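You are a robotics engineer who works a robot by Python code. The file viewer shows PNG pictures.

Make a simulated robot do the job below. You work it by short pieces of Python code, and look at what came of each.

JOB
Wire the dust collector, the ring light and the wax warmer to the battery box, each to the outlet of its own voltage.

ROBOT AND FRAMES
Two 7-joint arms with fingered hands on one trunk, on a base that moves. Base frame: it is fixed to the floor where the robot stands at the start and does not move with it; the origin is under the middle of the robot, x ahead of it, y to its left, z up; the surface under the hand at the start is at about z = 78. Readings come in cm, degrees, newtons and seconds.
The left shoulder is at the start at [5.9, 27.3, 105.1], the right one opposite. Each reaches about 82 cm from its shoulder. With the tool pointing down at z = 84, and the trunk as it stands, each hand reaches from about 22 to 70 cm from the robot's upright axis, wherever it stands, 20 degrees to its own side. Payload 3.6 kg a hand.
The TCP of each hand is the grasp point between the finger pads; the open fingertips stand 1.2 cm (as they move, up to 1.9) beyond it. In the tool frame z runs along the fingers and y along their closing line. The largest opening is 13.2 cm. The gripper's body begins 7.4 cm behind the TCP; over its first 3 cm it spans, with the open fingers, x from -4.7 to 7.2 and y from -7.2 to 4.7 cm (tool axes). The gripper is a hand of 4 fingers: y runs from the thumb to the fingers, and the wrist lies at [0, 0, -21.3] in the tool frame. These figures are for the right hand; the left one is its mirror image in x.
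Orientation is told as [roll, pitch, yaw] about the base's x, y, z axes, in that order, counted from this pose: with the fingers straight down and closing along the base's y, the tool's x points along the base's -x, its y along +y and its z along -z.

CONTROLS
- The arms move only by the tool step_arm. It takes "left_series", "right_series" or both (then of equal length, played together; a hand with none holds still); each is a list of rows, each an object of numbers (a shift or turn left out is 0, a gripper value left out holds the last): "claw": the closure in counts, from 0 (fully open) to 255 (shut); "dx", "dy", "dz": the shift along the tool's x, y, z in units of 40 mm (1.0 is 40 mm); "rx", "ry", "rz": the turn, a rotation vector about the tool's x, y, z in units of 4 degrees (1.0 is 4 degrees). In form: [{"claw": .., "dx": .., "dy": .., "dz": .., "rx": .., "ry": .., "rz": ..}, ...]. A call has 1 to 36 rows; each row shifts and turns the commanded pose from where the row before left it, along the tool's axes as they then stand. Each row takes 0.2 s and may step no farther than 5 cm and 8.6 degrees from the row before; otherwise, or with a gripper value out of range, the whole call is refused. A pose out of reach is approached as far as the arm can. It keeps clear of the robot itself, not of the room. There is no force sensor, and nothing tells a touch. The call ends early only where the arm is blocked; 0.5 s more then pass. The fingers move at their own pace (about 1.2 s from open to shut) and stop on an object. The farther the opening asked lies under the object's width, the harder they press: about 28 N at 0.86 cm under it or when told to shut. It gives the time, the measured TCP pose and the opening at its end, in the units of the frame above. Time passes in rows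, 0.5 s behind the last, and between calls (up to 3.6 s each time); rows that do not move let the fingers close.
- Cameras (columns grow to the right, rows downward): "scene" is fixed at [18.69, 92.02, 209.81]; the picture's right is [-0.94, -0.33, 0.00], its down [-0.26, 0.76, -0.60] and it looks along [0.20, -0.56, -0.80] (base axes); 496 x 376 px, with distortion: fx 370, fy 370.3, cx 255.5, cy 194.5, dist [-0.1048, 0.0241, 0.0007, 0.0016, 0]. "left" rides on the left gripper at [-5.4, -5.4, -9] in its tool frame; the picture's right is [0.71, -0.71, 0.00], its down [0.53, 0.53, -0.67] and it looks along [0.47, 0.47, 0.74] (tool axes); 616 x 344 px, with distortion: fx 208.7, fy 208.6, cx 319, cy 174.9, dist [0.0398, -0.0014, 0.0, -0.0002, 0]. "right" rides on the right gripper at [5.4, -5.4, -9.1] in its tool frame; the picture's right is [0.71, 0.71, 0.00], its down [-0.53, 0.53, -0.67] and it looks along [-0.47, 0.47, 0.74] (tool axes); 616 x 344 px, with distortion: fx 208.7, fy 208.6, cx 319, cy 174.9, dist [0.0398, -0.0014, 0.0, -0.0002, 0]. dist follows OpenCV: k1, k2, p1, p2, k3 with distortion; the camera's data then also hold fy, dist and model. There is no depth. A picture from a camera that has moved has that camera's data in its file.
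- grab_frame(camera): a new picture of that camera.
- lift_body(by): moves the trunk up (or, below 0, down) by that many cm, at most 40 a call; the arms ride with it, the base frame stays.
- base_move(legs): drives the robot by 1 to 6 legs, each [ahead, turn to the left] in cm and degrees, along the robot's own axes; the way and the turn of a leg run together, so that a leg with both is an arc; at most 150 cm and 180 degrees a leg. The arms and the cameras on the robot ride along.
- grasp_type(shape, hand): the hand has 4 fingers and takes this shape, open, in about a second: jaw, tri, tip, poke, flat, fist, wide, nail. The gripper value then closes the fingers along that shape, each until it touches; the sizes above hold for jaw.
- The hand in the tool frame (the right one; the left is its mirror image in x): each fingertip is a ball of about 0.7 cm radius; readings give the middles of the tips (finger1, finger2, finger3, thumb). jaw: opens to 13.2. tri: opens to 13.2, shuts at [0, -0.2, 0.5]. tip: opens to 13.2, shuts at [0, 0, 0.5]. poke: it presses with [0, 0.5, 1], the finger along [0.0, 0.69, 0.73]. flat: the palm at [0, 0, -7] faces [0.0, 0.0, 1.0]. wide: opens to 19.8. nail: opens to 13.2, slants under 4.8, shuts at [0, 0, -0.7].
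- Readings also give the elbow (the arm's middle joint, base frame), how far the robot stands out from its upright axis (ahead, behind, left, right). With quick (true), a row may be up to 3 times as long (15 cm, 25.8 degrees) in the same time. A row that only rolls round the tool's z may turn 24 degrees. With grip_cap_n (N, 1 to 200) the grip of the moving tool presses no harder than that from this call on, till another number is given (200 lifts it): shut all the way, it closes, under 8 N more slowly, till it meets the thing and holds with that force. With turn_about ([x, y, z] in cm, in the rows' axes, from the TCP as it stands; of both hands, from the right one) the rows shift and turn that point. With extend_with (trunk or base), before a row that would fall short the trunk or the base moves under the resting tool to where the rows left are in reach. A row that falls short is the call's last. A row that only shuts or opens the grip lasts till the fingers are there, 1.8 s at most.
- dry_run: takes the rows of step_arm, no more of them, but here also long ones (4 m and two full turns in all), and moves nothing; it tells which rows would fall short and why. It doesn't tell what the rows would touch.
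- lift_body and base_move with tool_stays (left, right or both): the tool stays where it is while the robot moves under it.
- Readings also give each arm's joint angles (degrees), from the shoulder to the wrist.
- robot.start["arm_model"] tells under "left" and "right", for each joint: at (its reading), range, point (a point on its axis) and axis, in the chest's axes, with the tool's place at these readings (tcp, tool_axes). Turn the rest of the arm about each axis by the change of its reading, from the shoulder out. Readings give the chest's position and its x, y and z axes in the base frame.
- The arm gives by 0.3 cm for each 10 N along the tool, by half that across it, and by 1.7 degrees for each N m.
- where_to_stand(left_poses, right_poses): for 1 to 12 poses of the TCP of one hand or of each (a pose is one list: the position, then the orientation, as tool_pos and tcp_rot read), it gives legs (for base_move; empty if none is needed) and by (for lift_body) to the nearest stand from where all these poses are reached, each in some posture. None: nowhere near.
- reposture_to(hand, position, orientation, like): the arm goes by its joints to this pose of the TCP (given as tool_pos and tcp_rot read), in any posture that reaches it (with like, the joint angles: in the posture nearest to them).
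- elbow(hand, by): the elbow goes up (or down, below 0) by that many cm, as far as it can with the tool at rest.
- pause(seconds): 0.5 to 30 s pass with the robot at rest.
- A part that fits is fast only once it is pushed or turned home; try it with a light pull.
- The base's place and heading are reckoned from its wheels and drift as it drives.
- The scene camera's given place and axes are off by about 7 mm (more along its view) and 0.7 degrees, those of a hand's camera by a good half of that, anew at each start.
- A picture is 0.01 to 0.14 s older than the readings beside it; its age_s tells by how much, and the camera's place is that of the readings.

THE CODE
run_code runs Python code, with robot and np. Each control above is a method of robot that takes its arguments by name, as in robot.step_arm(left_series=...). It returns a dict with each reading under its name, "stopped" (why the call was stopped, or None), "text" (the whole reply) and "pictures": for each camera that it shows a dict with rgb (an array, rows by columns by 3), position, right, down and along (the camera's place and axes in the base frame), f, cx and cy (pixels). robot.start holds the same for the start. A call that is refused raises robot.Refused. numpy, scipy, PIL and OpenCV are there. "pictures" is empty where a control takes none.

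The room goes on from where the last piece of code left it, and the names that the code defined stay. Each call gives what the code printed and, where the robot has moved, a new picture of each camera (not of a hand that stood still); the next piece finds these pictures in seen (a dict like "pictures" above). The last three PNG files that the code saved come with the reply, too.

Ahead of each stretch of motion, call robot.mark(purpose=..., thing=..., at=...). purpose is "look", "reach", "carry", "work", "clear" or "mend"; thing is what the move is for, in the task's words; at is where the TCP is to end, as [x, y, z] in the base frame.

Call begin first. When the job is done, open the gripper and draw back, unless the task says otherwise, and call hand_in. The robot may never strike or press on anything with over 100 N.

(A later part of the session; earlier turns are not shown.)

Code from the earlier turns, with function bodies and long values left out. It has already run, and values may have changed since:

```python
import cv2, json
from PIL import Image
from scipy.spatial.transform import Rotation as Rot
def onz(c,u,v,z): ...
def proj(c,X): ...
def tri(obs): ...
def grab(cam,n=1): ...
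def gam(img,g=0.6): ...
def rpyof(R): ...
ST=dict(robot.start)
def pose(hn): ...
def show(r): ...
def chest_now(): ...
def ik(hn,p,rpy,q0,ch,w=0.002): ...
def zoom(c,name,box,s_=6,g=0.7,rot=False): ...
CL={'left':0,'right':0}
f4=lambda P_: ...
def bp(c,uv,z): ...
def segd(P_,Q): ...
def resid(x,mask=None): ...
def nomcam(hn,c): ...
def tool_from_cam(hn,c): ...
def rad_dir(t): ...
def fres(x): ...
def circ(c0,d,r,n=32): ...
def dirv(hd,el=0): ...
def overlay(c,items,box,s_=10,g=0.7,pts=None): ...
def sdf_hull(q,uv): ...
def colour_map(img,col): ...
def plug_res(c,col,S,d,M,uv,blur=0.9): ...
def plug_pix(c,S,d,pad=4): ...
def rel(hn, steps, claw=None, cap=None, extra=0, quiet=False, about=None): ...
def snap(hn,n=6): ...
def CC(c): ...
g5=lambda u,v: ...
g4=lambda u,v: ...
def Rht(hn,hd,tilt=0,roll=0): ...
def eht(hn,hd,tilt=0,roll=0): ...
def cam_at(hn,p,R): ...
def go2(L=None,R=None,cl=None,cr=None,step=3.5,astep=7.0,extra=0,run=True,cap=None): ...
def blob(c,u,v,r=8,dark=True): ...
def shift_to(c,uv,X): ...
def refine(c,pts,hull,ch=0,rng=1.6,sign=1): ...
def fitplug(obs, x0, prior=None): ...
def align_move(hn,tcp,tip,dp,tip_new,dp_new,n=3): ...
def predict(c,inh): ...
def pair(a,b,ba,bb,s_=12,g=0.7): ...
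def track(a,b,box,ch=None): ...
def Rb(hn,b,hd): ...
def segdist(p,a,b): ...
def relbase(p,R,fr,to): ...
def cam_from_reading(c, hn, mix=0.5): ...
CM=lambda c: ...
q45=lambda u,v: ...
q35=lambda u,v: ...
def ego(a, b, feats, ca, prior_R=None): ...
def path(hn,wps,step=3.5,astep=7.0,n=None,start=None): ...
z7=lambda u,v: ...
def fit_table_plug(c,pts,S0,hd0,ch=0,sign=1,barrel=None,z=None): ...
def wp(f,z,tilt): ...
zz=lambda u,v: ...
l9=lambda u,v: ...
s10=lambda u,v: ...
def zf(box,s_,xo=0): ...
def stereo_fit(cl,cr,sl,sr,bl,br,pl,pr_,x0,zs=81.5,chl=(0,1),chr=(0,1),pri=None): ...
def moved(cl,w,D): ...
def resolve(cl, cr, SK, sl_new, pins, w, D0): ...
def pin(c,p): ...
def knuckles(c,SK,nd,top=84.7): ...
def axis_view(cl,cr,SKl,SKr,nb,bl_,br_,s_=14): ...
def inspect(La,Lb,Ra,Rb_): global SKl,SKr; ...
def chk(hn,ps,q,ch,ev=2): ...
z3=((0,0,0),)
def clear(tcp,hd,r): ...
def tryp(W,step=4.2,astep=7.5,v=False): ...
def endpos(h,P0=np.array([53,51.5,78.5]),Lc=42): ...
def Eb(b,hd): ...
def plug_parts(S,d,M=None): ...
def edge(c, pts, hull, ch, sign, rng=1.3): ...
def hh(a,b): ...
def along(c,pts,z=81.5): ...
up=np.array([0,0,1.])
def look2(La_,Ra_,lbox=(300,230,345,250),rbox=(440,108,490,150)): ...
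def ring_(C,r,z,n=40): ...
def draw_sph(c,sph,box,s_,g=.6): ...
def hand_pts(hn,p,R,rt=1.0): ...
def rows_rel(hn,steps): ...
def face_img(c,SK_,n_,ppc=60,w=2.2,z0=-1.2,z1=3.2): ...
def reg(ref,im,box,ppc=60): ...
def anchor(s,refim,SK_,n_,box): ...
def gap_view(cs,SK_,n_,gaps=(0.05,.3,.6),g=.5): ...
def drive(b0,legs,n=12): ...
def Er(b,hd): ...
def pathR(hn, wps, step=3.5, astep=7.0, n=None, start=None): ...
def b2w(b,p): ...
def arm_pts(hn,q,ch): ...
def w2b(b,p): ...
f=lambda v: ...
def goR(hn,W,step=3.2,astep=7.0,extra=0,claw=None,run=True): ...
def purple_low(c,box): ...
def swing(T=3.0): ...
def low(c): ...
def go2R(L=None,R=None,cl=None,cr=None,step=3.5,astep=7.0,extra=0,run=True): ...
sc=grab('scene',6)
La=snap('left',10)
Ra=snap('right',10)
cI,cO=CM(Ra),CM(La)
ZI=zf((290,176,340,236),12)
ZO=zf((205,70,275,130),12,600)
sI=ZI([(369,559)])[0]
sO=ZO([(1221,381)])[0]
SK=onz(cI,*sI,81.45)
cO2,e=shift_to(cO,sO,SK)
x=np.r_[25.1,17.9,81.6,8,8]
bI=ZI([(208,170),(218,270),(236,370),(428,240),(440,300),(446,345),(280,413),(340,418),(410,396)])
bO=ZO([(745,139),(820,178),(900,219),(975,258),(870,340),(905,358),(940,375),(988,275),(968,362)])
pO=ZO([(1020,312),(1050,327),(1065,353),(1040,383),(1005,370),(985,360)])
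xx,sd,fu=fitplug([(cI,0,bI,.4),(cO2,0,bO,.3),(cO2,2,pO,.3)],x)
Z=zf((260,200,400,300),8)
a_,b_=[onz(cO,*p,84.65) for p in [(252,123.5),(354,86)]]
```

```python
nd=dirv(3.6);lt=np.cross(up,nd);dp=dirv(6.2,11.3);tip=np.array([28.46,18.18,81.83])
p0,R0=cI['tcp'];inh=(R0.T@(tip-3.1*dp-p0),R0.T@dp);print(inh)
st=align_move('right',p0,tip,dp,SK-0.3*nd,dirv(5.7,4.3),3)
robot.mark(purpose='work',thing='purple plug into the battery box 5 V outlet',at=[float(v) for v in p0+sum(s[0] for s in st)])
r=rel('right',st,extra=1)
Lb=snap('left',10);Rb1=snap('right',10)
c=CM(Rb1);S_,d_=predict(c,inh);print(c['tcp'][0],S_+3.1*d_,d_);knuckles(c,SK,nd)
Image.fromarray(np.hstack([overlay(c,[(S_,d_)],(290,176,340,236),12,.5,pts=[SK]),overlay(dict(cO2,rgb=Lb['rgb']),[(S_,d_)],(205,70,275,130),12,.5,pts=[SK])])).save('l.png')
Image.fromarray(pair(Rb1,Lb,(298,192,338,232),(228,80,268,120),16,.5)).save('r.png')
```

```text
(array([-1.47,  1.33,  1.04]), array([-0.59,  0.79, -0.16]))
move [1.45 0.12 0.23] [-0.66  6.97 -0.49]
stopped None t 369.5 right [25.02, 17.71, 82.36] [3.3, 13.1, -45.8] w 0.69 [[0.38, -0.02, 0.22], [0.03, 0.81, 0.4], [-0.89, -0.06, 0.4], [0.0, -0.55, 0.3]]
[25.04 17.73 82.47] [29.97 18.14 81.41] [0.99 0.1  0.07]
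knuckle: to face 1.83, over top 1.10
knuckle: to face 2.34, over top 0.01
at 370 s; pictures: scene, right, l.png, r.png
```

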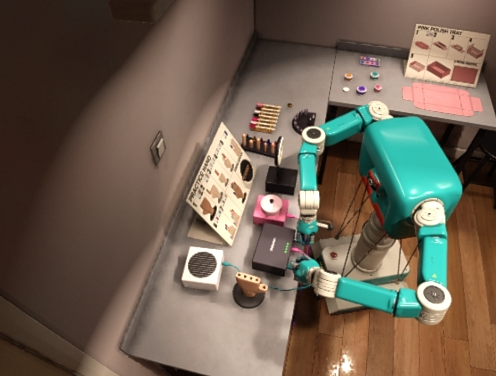

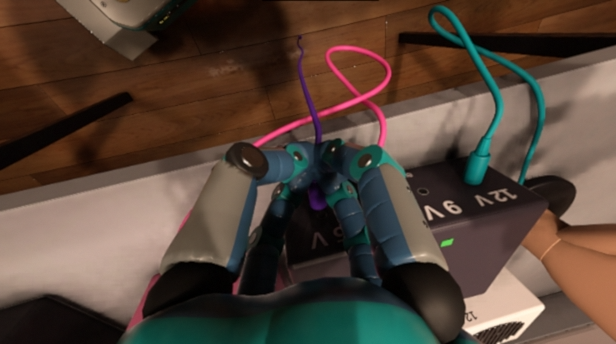

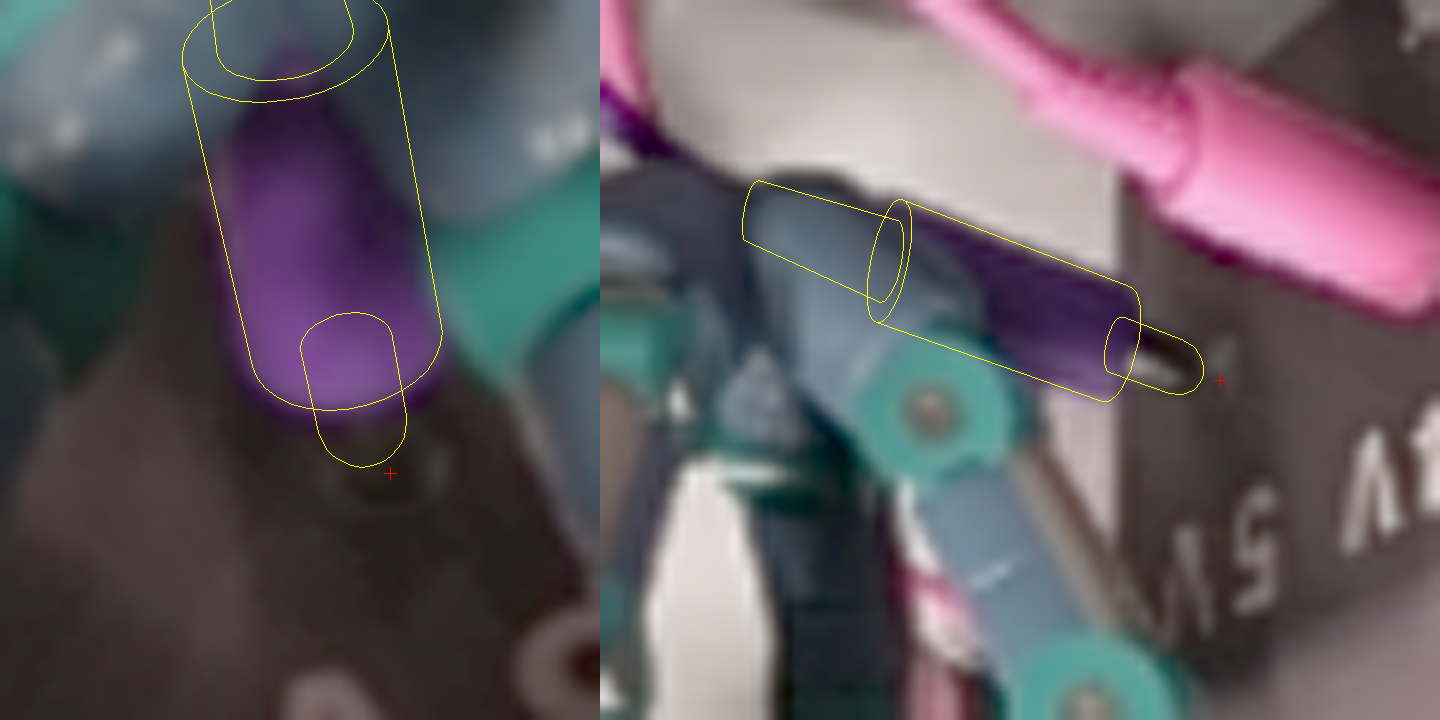

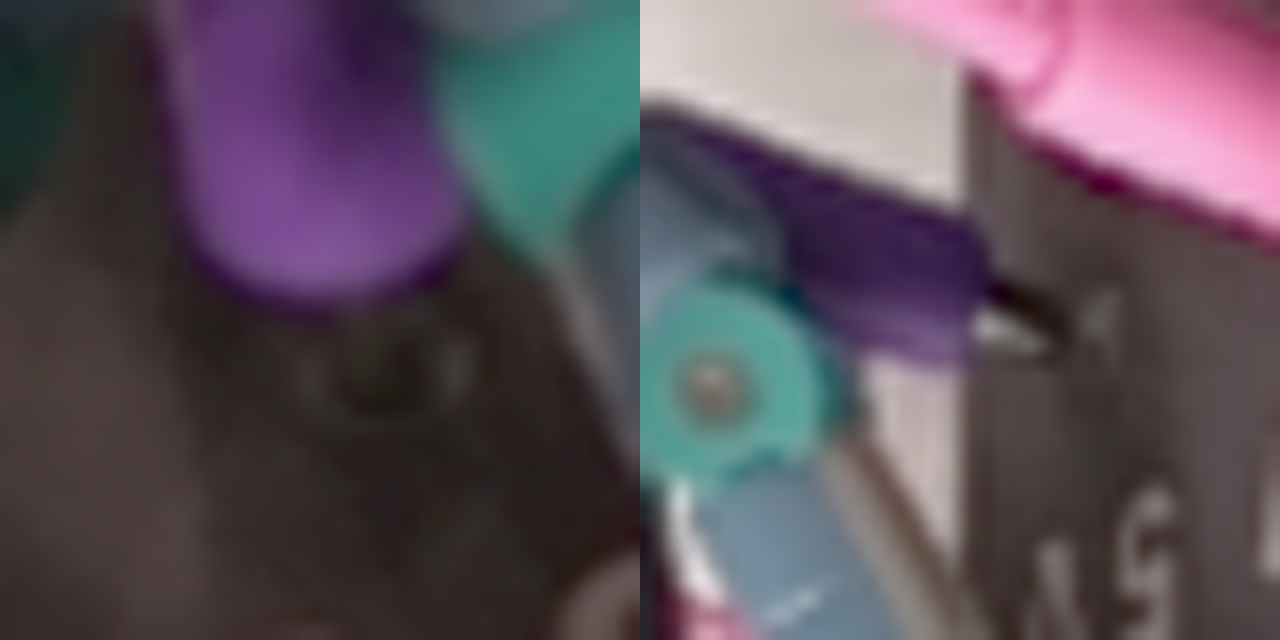

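```python
r=rel('right',[(0.09*lt+0.02*up+0.05*nd,),(0.2*nd,),(0.2*nd,)],extra=1)
Lc=snap('left',10);Rc1=snap('right',12)
Image.fromarray(pair(Rc1,Lc,(298,192,338,232),(228,80,268,120),16,.45)).save('r.png')
print('label',track(Rb1,Rc1,(308,230,342,255)),'box',track(Lb,Lc,(256,72,278,97)))
pR,RR=pose('right');HR=hand_pts('right',pR+0.7*nd,RR)
for P_,b_,hd in(((36,26.3,86.4),(-.2,.22,1),-37),((35.5,25.5,86.4),(-.22,.22,1),-37),((36.5,25,86.4),(-.25,.2,1),-37)):
    R_=Rb('left',b_,hd);c=cam_at('left',P_,R_);print(P_,hh(HR,hand_pts('left',np.array(P_),R_)),c['position'],proj(c,SK),ik('left',P_,rpyof(R_),np.array(ST['left_joint angles']),chest_now()))
```

```text
stopped None t 374.5 right [25.18, 18.01, 82.42] [3.3, 13.0, -45.7] w 0.68 [[0.38, -0.02, 0.22], [0.03, 0.81, 0.4], [-0.89, -0.06, 0.4], [0.0, -0.55, 0.3]]
label (array([-2.32, -1.85]), 0.14) box (array([0.04, 0.46]), 0.0)
(36, 26.3, 86.4) (np.float64(5.24), 8, 12) [28.35 32.59 92.93] [[180.87 105.38]] (array([ 97.83,  51.73, -88.55,  77.3 , 113.46, -67.77, -69.57]), 0.0, array([  3.57,  35.44, 110.36]))
(35.5, 25.5, 86.4) (np.float64(4.29), 8, 12) [27.72 31.77 92.79] [[191.66 104.93]] (array([ 97.63,  53.13, -88.13,  81.2 , 111.96, -66.03, -66.95]), 0.0, array([  2.93,  35.85, 110.46]))
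(36.5, 25, 86.4) (np.float64(4.12), 8, 12) [28.51 31.11 92.68] [[173.89  92.72]] (array([ 98.12,  51.99, -88.49,  81.16, 110.19, -64.35, -65.4 ]), 0.0, array([  3.47,  35.47, 110.54]))
at 375 s; pictures: scene, right, r.png
```

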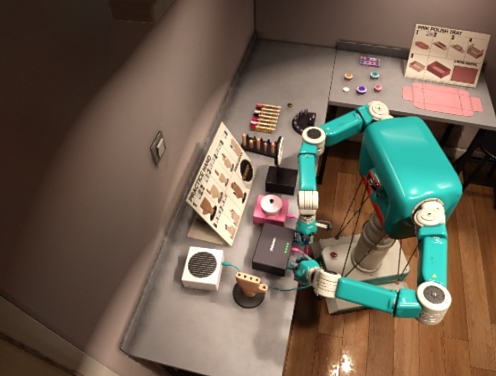

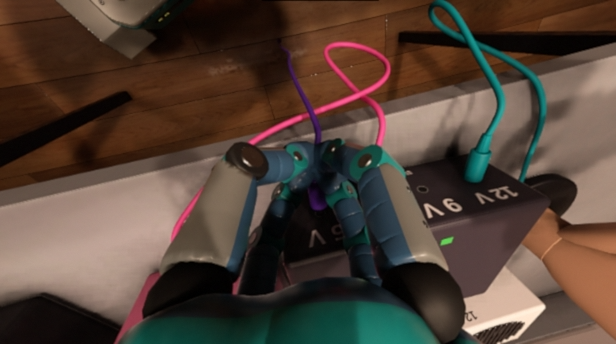

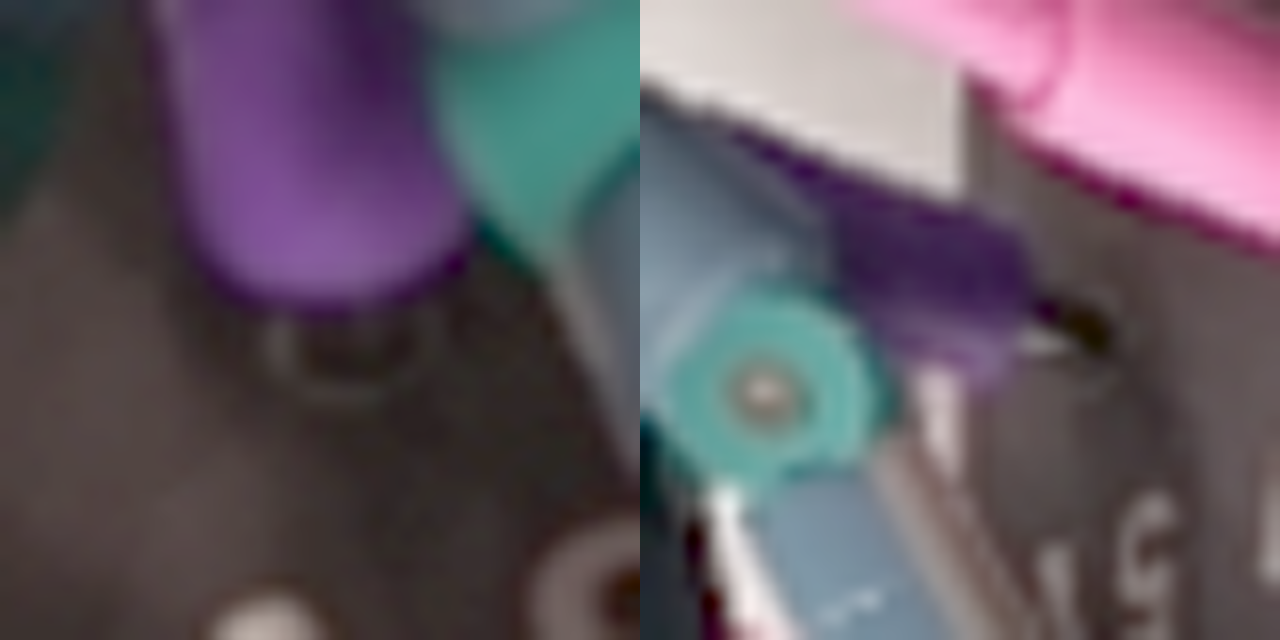

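```python
import inspect
Rn=snap('right');Ln=snap('left');Sn=grab('scene',4)
Image.fromarray(np.vstack([cv2.resize(gam(Rn['rgb'],.7),None,fx=2,fy=2,interpolation=cv2.INTER_CUBIC),cv2.resize(gam(Ln['rgb'],.7),None,fx=2,fy=2,interpolation=cv2.INTER_CUBIC)])).save('a.png')
Image.fromarray(cv2.resize(gam(Sn['rgb'],.8),None,fx=2.5,fy=2.5,interpolation=cv2.INTER_CUBIC)).save('b.png')
zoom(Rn,'c.png',(270,170,380,270),9,.55)
show(ST); print(CL, inh)
```

```text
stopped None t 374.5
left [24.98, 33.41, 91.19] [35.3, 30.1, -167.5] w 1.06 q [79.6, 86.1, -74.9, 99.1, 135.6, -51.6, -100.8] el [-14.97, 41.29, 109.81]
right [25.18, 18.01, 82.42] [3.3, 13.0, -45.7] w 0.68 q [97.1, 4.7, -72.3, 64.1, 90.7, -76.4, 62.7] el [33.63, -14.72, 103.59]
{'left': 235, 'right': 255} (array([-1.47,  1.33,  1.04]), array([-0.59,  0.79, -0.16]))
at 377 s; pictures: a.png, b.png, c.png
```

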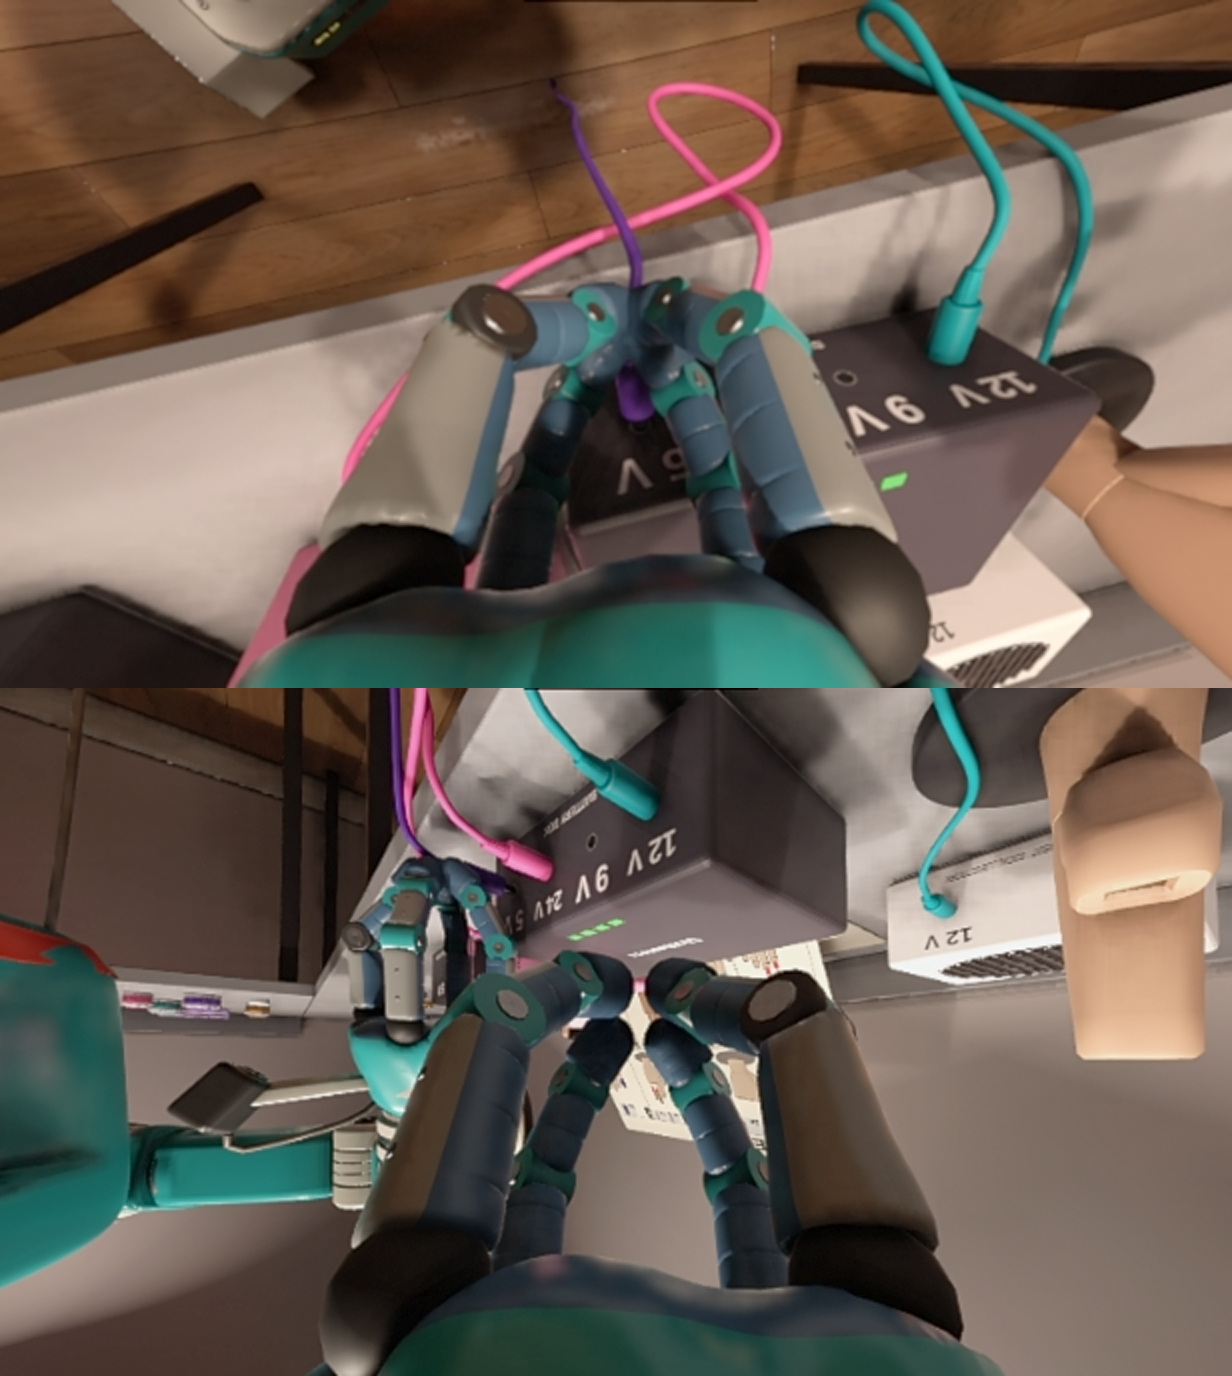

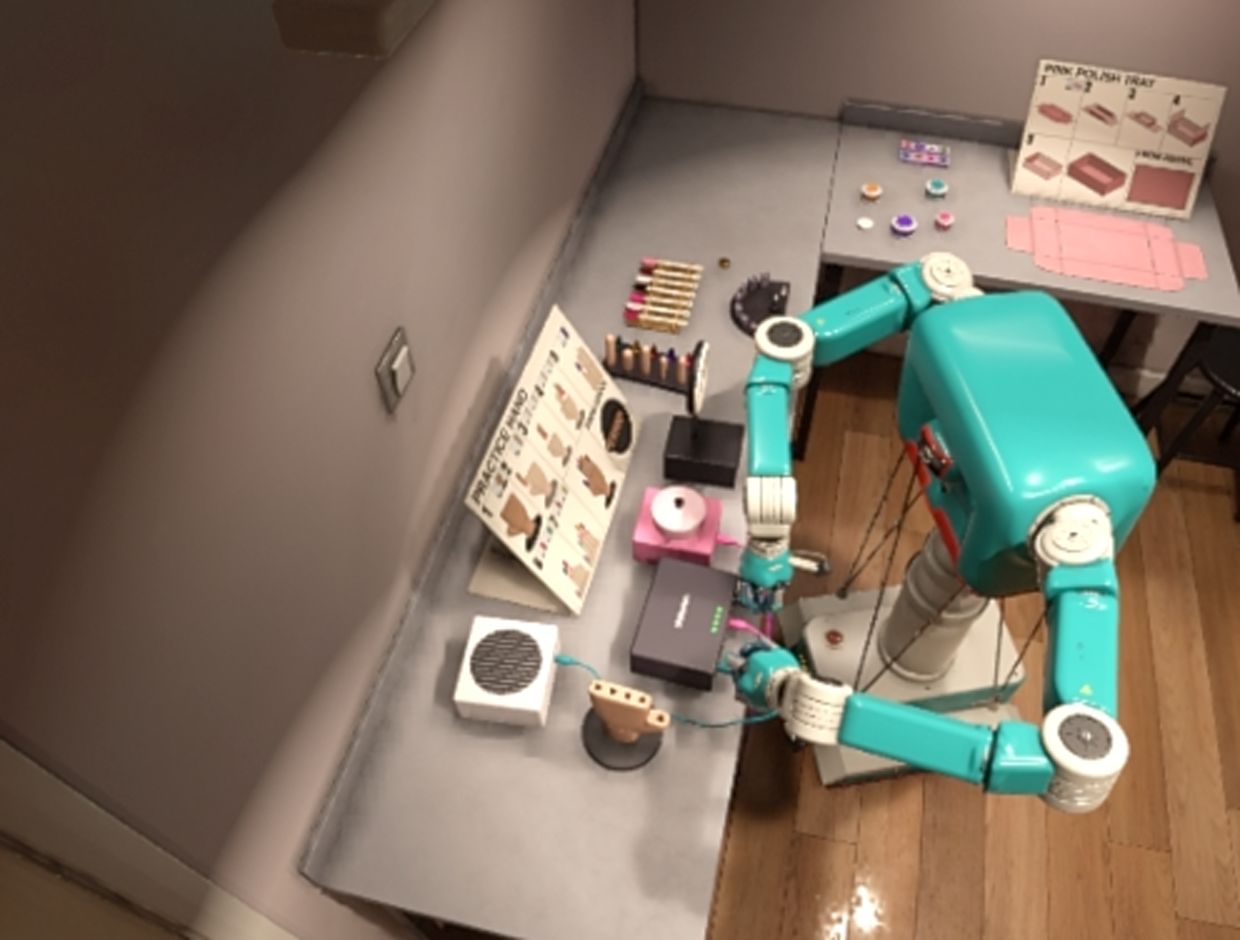

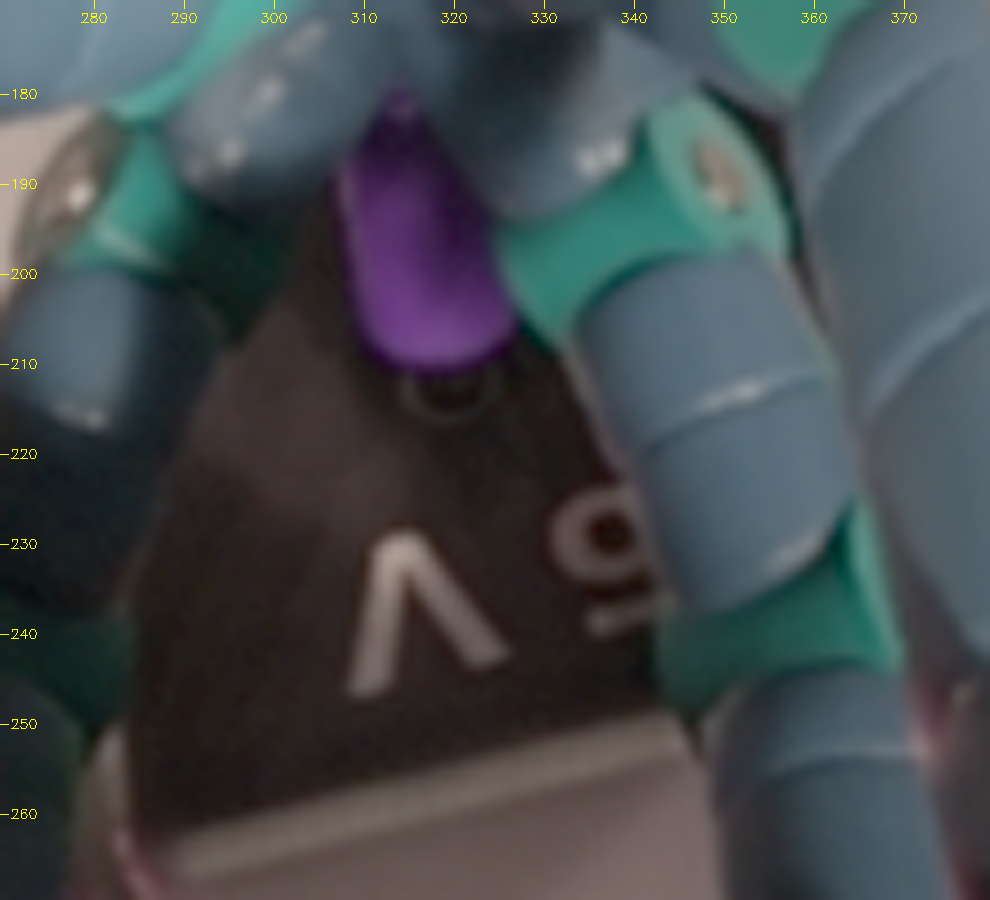

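```python
robot.mark(purpose='reach',thing='battery box (steady it)',at=[35.5,25.5,86.8])
Rbr=Rb('left',(-.22,.22,1),-37)
W=[(np.array([32.5,27.8,89.6]),Rot.from_rotvec(0.7*Rot.from_matrix(Rbr@pose('left')[1].T).as_rotvec()).as_matrix()@pose('left')[1]),(np.array([35.5,25.5,86.8]),Rbr)]
ps=pathR('left',W,step=3.0)
rp=hand_pts('right',*pose('right'))
for p,R in ps: print(np.round(p,1),hh(hand_pts('left',p,R),rp),min(q[2]-r for q,r in hand_pts('left',p,R)).round(1))
r=goR('left',W,step=3.0,claw=240)
```

```text
[25.  33.4 91.2] (np.float64(11.1), 6, 20) 89.7
[26.1 32.6 91.2] (np.float64(10.07), 7, 20) 89.7
[28.1 31.1 90.9] (np.float64(8.19), 7, 20) 89.4
[30.1 29.6 90.4] (np.float64(6.68), 7, 20) 89.0
[32.1 28.1 89.8] (np.float64(5.74), 7, 20) 88.4
[33.9 26.8 88.7] (np.float64(5.24), 7, 9) 87.3
[35.  25.9 87.4] (np.float64(4.98), 12, 8) 86.1
[35.5 25.5 86.8] (np.float64(4.65), 12, 8) 85.5
stopped None t 379.4
left [35.59, 25.25, 86.78] [14.0, 10.1, -170.5] w 0.86 q [99.1, 53.5, -88.8, 81.4, 113.0, -66.6, -66.6] el [3.1, 35.88, 110.73]
right [25.23, 18.01, 82.46] [3.4, 13.1, -45.7] w 0.68 q [97.5, 4.9, -72.1, 64.3, 90.8, -76.6, 62.9] el [33.43, -14.74, 103.35]
at 379 s; pictures: scene, left
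```

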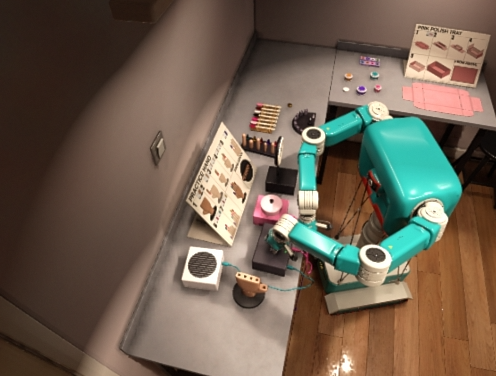

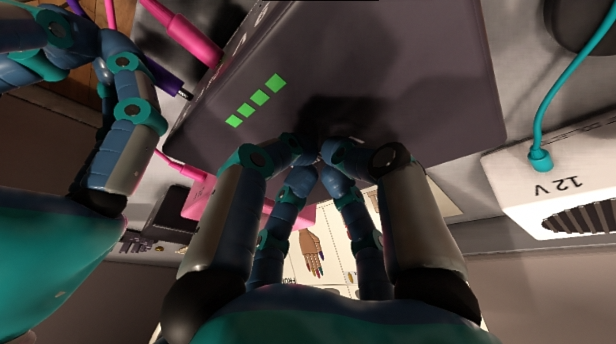

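```python
Rd=snap('right');Ld=snap('left')
zoom(Ld,'a.png',(130,50,230,130),10,.5)
zoom(Rd,'c.png',(285,175,355,240),13,.45)
print(Ld['tips'],Rd['tips'])
print(proj(CM(Ld),np.array([SK,SK-nd*.9])),proj(CM(Rd),np.array([SK,SK-nd*.9])))
print(predict(Rd,inh));knuckles(Rd,SK,nd)
```

```text
[[-1.1  -0.02  0.5 ]
 [-0.01  1.09  0.54]
 [ 1.08  0.    0.51]
 [ 0.04 -1.17  0.51]] [[ 0.38 -0.02  0.22]
 [ 0.03  0.81  0.4 ]
 [-0.89 -0.06  0.4 ]
 [ 0.   -0.55  0.3 ]]
[[193.74  97.1 ]
 [179.19  87.87]] [[319.38 213.03]
 [318.11 204.18]]
(array([27.18, 17.93, 81.23]), array([0.99, 0.1 , 0.07]))
knuckle: to face 1.53, over top 1.14
knuckle: to face 2.04, over top 0.04
at 382 s; pictures: a.png, c.png
```

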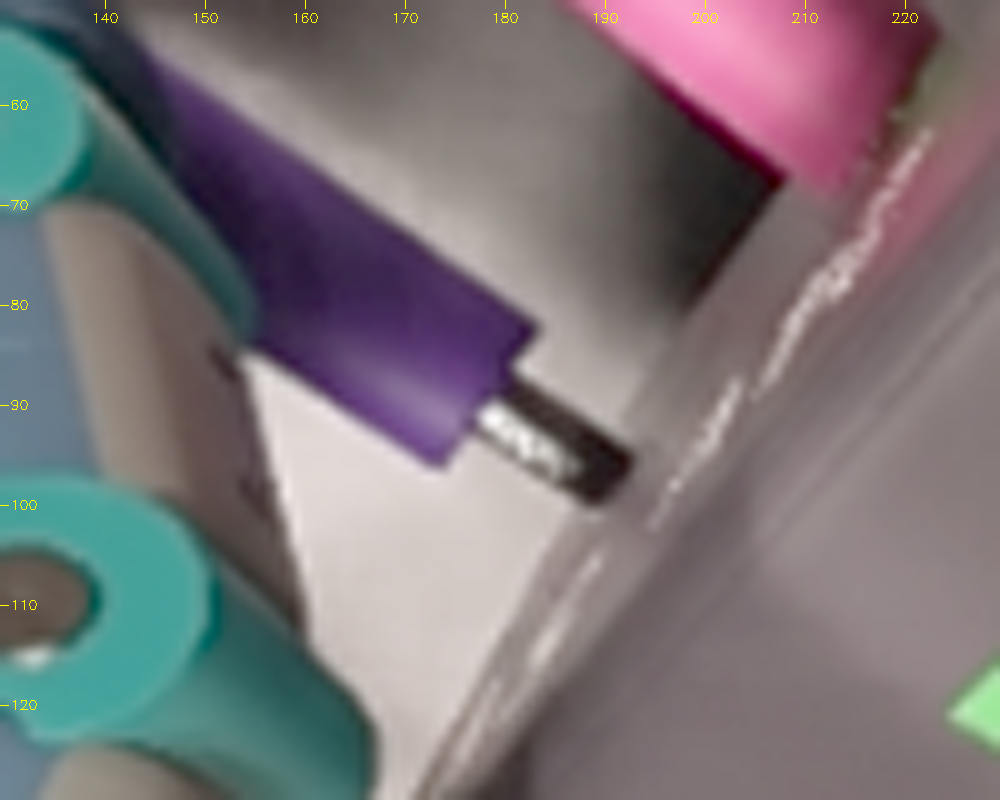

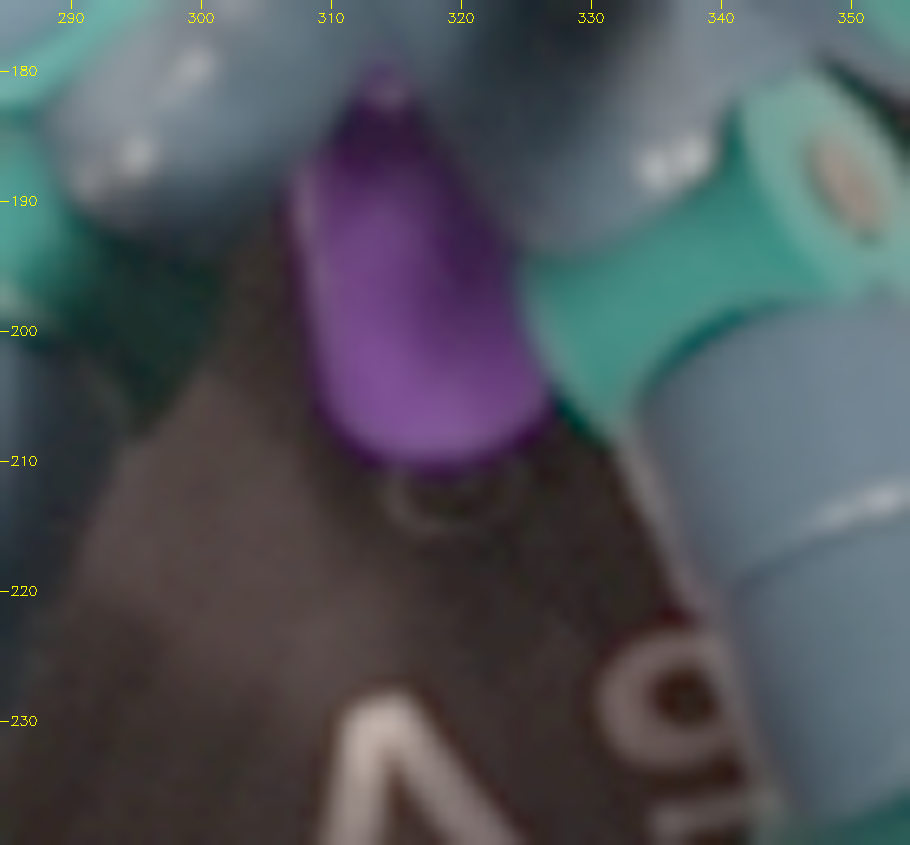

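```python
robot.mark(purpose='work',thing='battery box (steady it)',at=[35.6,25.3,85.5])
r=rel('left',[((0,0,-.7),),((0,0,-.4),),((0,0,-.2),)])
robot.mark(purpose='work',thing='ring light lead: push plug into the 5 V outlet',at=[26.1,18.15,82.6])
print(lt,up,z3)
r=rel('right',[(0.35*nd+0.04*up,-0.8*lt),(0.35*nd+0.06*up+.04*lt,-0.8*lt),(0.2*nd+.04*up+.03*lt,-0.4*lt)])
Re=snap('right');Le=snap('left')
zoom(Le,'a.png',(130,40,240,130),9,.5)
zoom(Re,'c.png',(280,170,370,270),9,.45)
show(ST);knuckles(Re,SK,nd)
```

```text
stopped None t 382.7 left [35.48, 25.29, 86.31] [13.8, 10.4, -170.4] w 0.85 [[-0.9, -0.03, 0.38], [-0.01, 1.09, 0.54], [1.08, 0.0, 0.51], [0.01, -0.77, 0.37]]
[-0.06  1.    0.  ] [0. 0. 1.] ((0, 0, 0),)
stopped None t 383.8 right [25.6, 17.91, 82.54] [4.4, 11.9, -45.3] w 0.68 [[0.38, -0.02, 0.22], [0.03, 0.81, 0.4], [-0.89, -0.06, 0.4], [0.0, -0.55, 0.3]]
stopped None t 383.8
left [35.54, 25.3, 86.39] [13.9, 10.5, -170.4] w 0.71 q [98.5, 53.2, -89.2, 81.4, 112.5, -65.2, -66.7] el [2.72, 35.99, 110.81]
right [25.6, 17.91, 82.54] [4.4, 11.9, -45.3] w 0.68 q [97.7, 4.6, -72.7, 63.7, 90.2, -76.8, 62.5] el [33.23, -14.39, 103.68]
knuckle: to face 1.29, over top 1.47
knuckle: to face 1.76, over top 0.40
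at 384 s; pictures: scene, right, left, a.png, c.png
```

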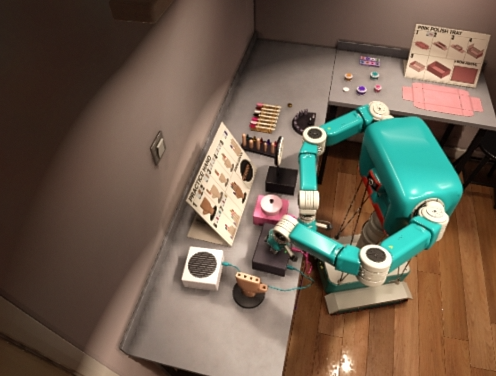

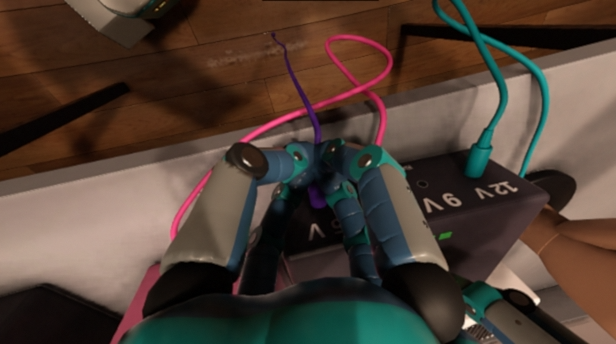

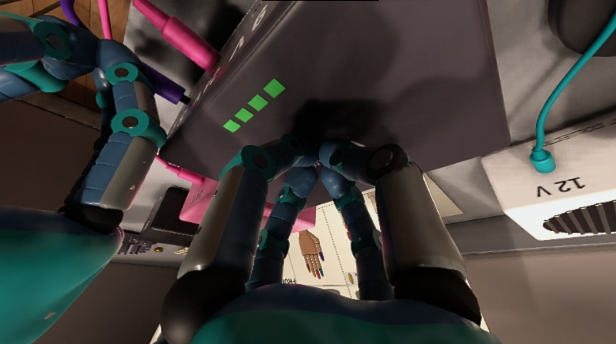

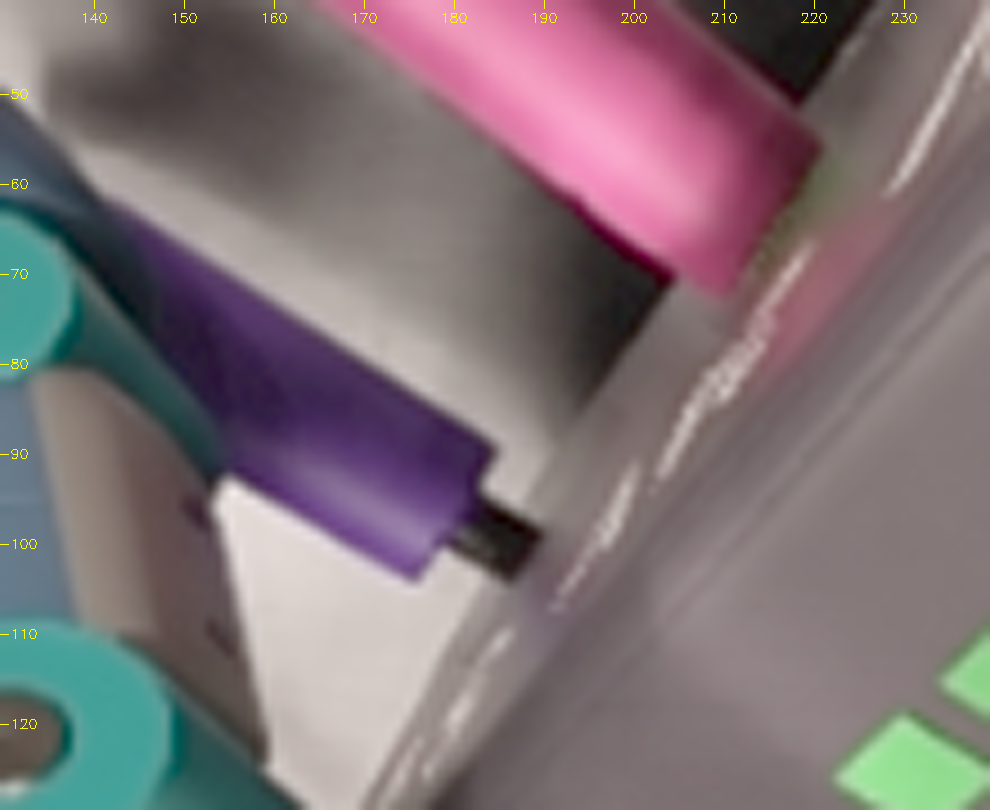

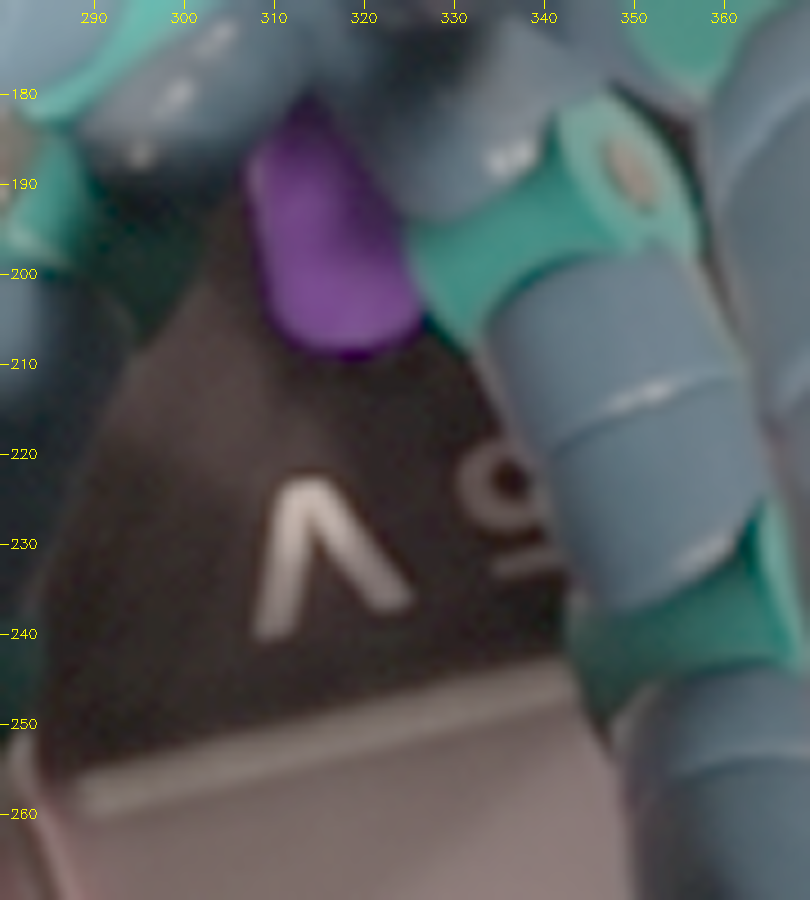

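```python
r=rel('right',[(0.3*nd+0.03*up+.08*lt,-0.4*lt),(0.25*nd+0.03*up+.07*lt,-0.4*lt),(0.15*nd+.03*lt,)])
Rf=snap('right');Lf=snap('left')
zoom(Lf,'a.png',(130,40,240,130),9,.5)
zoom(Rf,'c.png',(280,170,370,270),9,.45)
show(ST);knuckles(Rf,SK,nd)
```

```text
stopped None t 387.0 right [26.03, 18.11, 82.62] [5.0, 11.3, -44.9] w 0.68 [[0.38, -0.02, 0.22], [0.03, 0.81, 0.4], [-0.89, -0.06, 0.4], [0.0, -0.55, 0.3]]
stopped None t 387.0
left [35.58, 25.18, 86.52] [14.0, 10.7, -170.5] w 0.85 q [98.5, 53.2, -89.1, 81.5, 112.6, -65.1, -66.7] el [2.72, 35.99, 110.81]
right [26.03, 18.11, 82.62] [5.0, 11.3, -44.9] w 0.68 q [98.0, 4.4, -72.8, 62.7, 89.9, -77.0, 61.4] el [33.07, -14.69, 103.87]
knuckle: to face 0.97, over top 1.58
knuckle: to face 1.37, over top 0.49
at 387 s; pictures: scene, right, a.png, c.png
```

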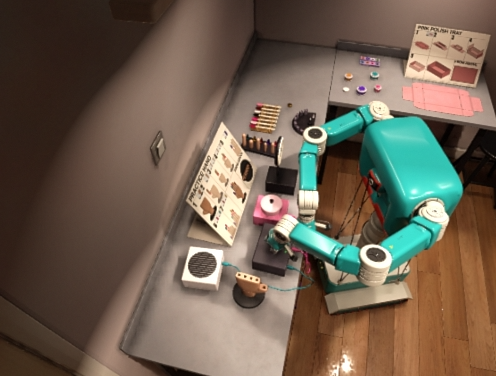

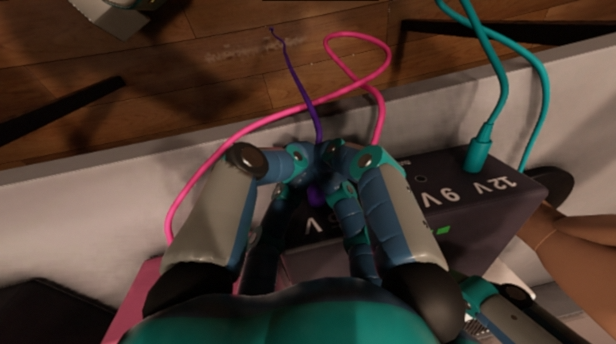

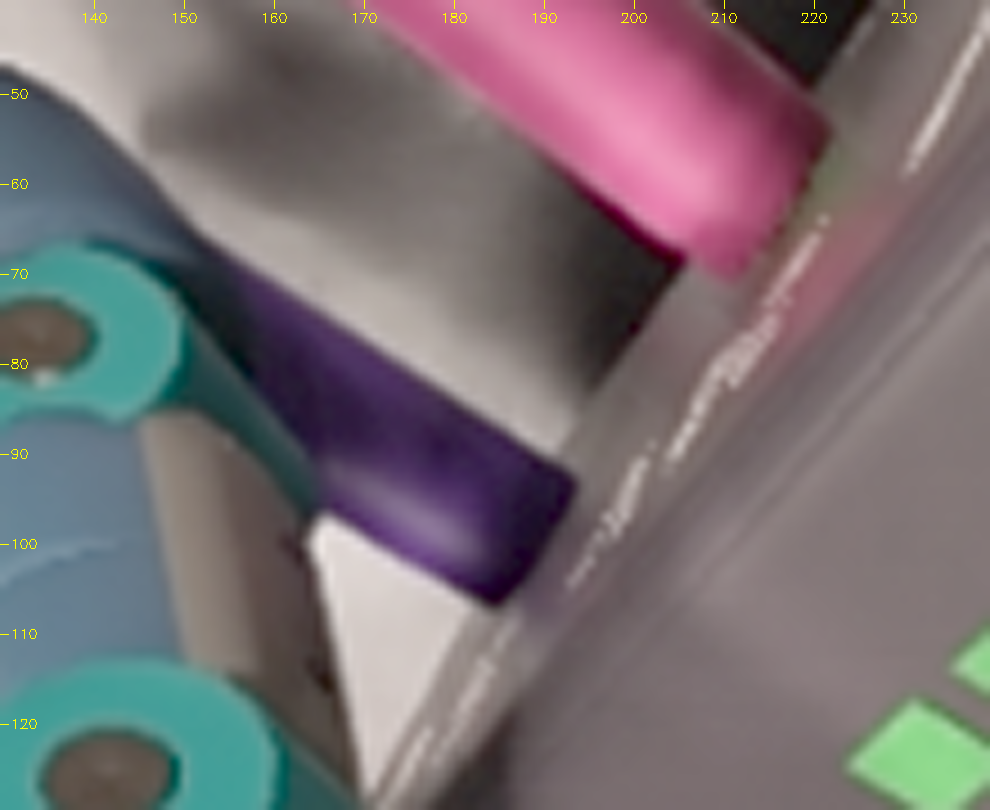

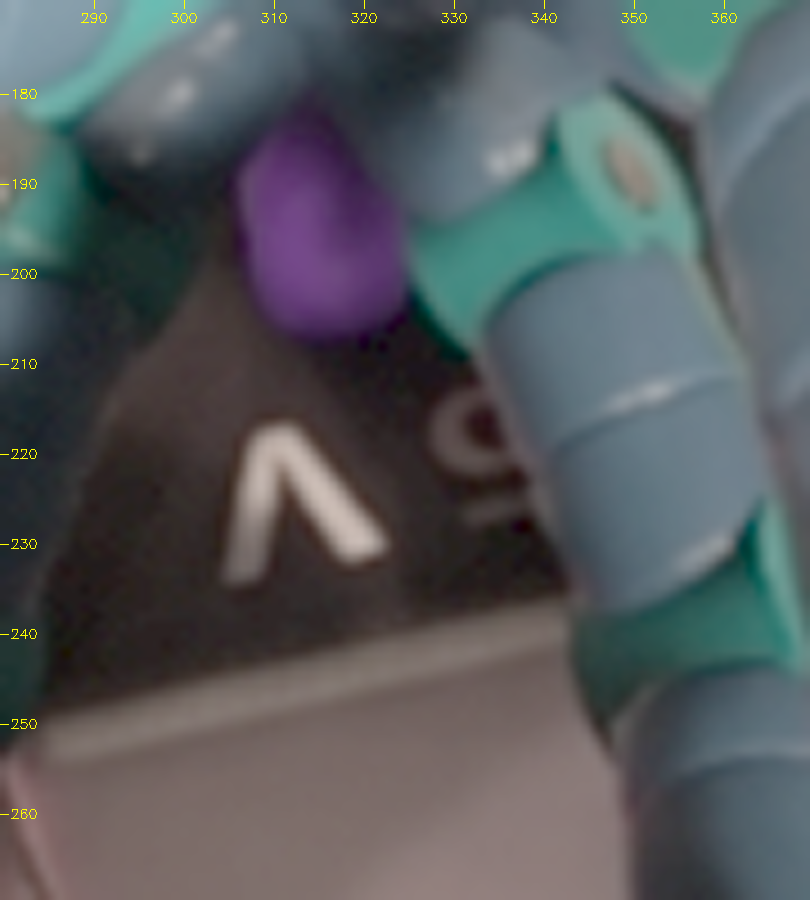

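```python
r=rel('right',[(0.25*nd,)],extra=1)
Lg=snap('left');Rg=snap('right');knuckles(Rg,SK,nd)
zoom(Lg,'a.png',(150,50,230,125),12,.5)
zoom(Rg,'c.png',(280,170,370,270),9,.45)
```

```text
stopped None t 389.8 right [26.05, 18.14, 82.61] [4.9, 11.3, -44.8] w 0.68 [[0.38, -0.02, 0.22], [0.03, 0.81, 0.4], [-0.89, -0.06, 0.4], [0.0, -0.55, 0.3]]
knuckle: to face 0.79, over top 1.57
knuckle: to face 1.19, over top 0.49
at 390 s; pictures: scene, a.png, c.png
```

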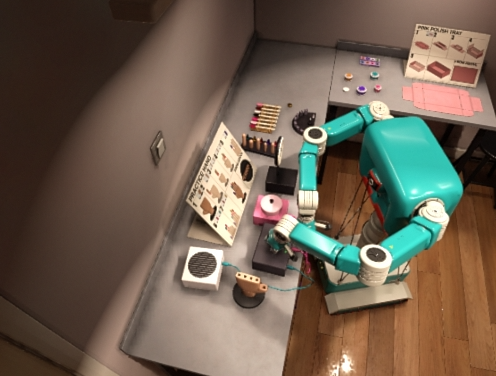

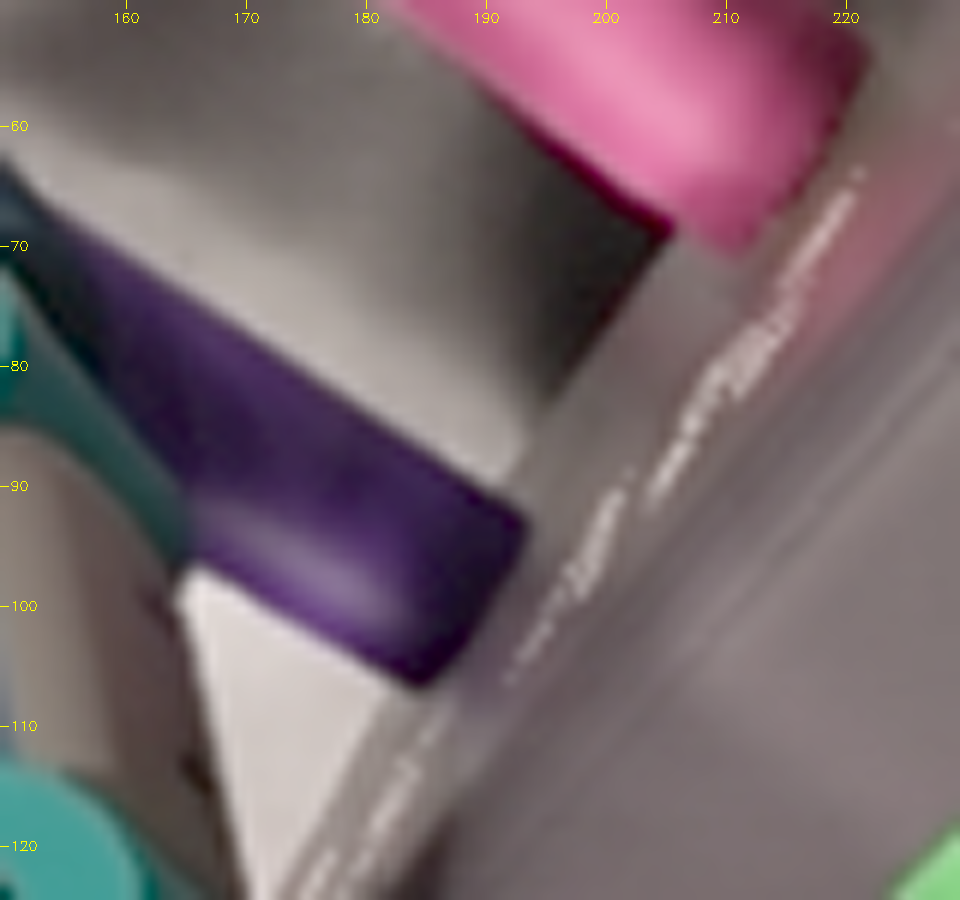

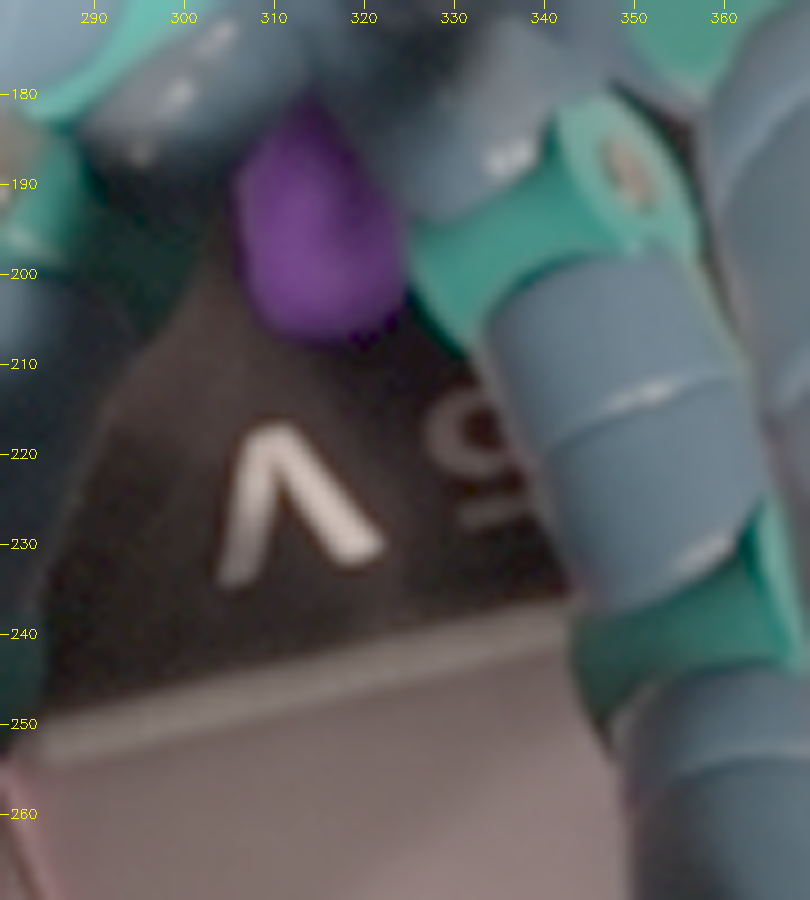

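```python
robot.mark(purpose='work',thing='ring light lead: light pull on the battery plug',at=[25.9,18.1,82.6])
r=rel('right',[(-0.6*nd,),(-0.45*nd,),(-0.2*nd,)],extra=1)
Lh=snap('left');Rh=snap('right');knuckles(Rh,SK,nd)
zoom(Lh,'a.png',(150,50,230,125),12,.5)
zoom(Rh,'c.png',(280,170,370,270),9,.45)
```

```text
stopped None t 391.0 right [26.0, 18.1, 82.62] [5.5, 10.8, -45.5] w 0.68 [[0.38, -0.02, 0.22], [0.03, 0.81, 0.4], [-0.89, -0.06, 0.4], [0.0, -0.55, 0.3]]
knuckle: to face 0.92, over top 1.64
knuckle: to face 1.38, over top 0.54
at 391 s; pictures: scene, a.png, c.png
```

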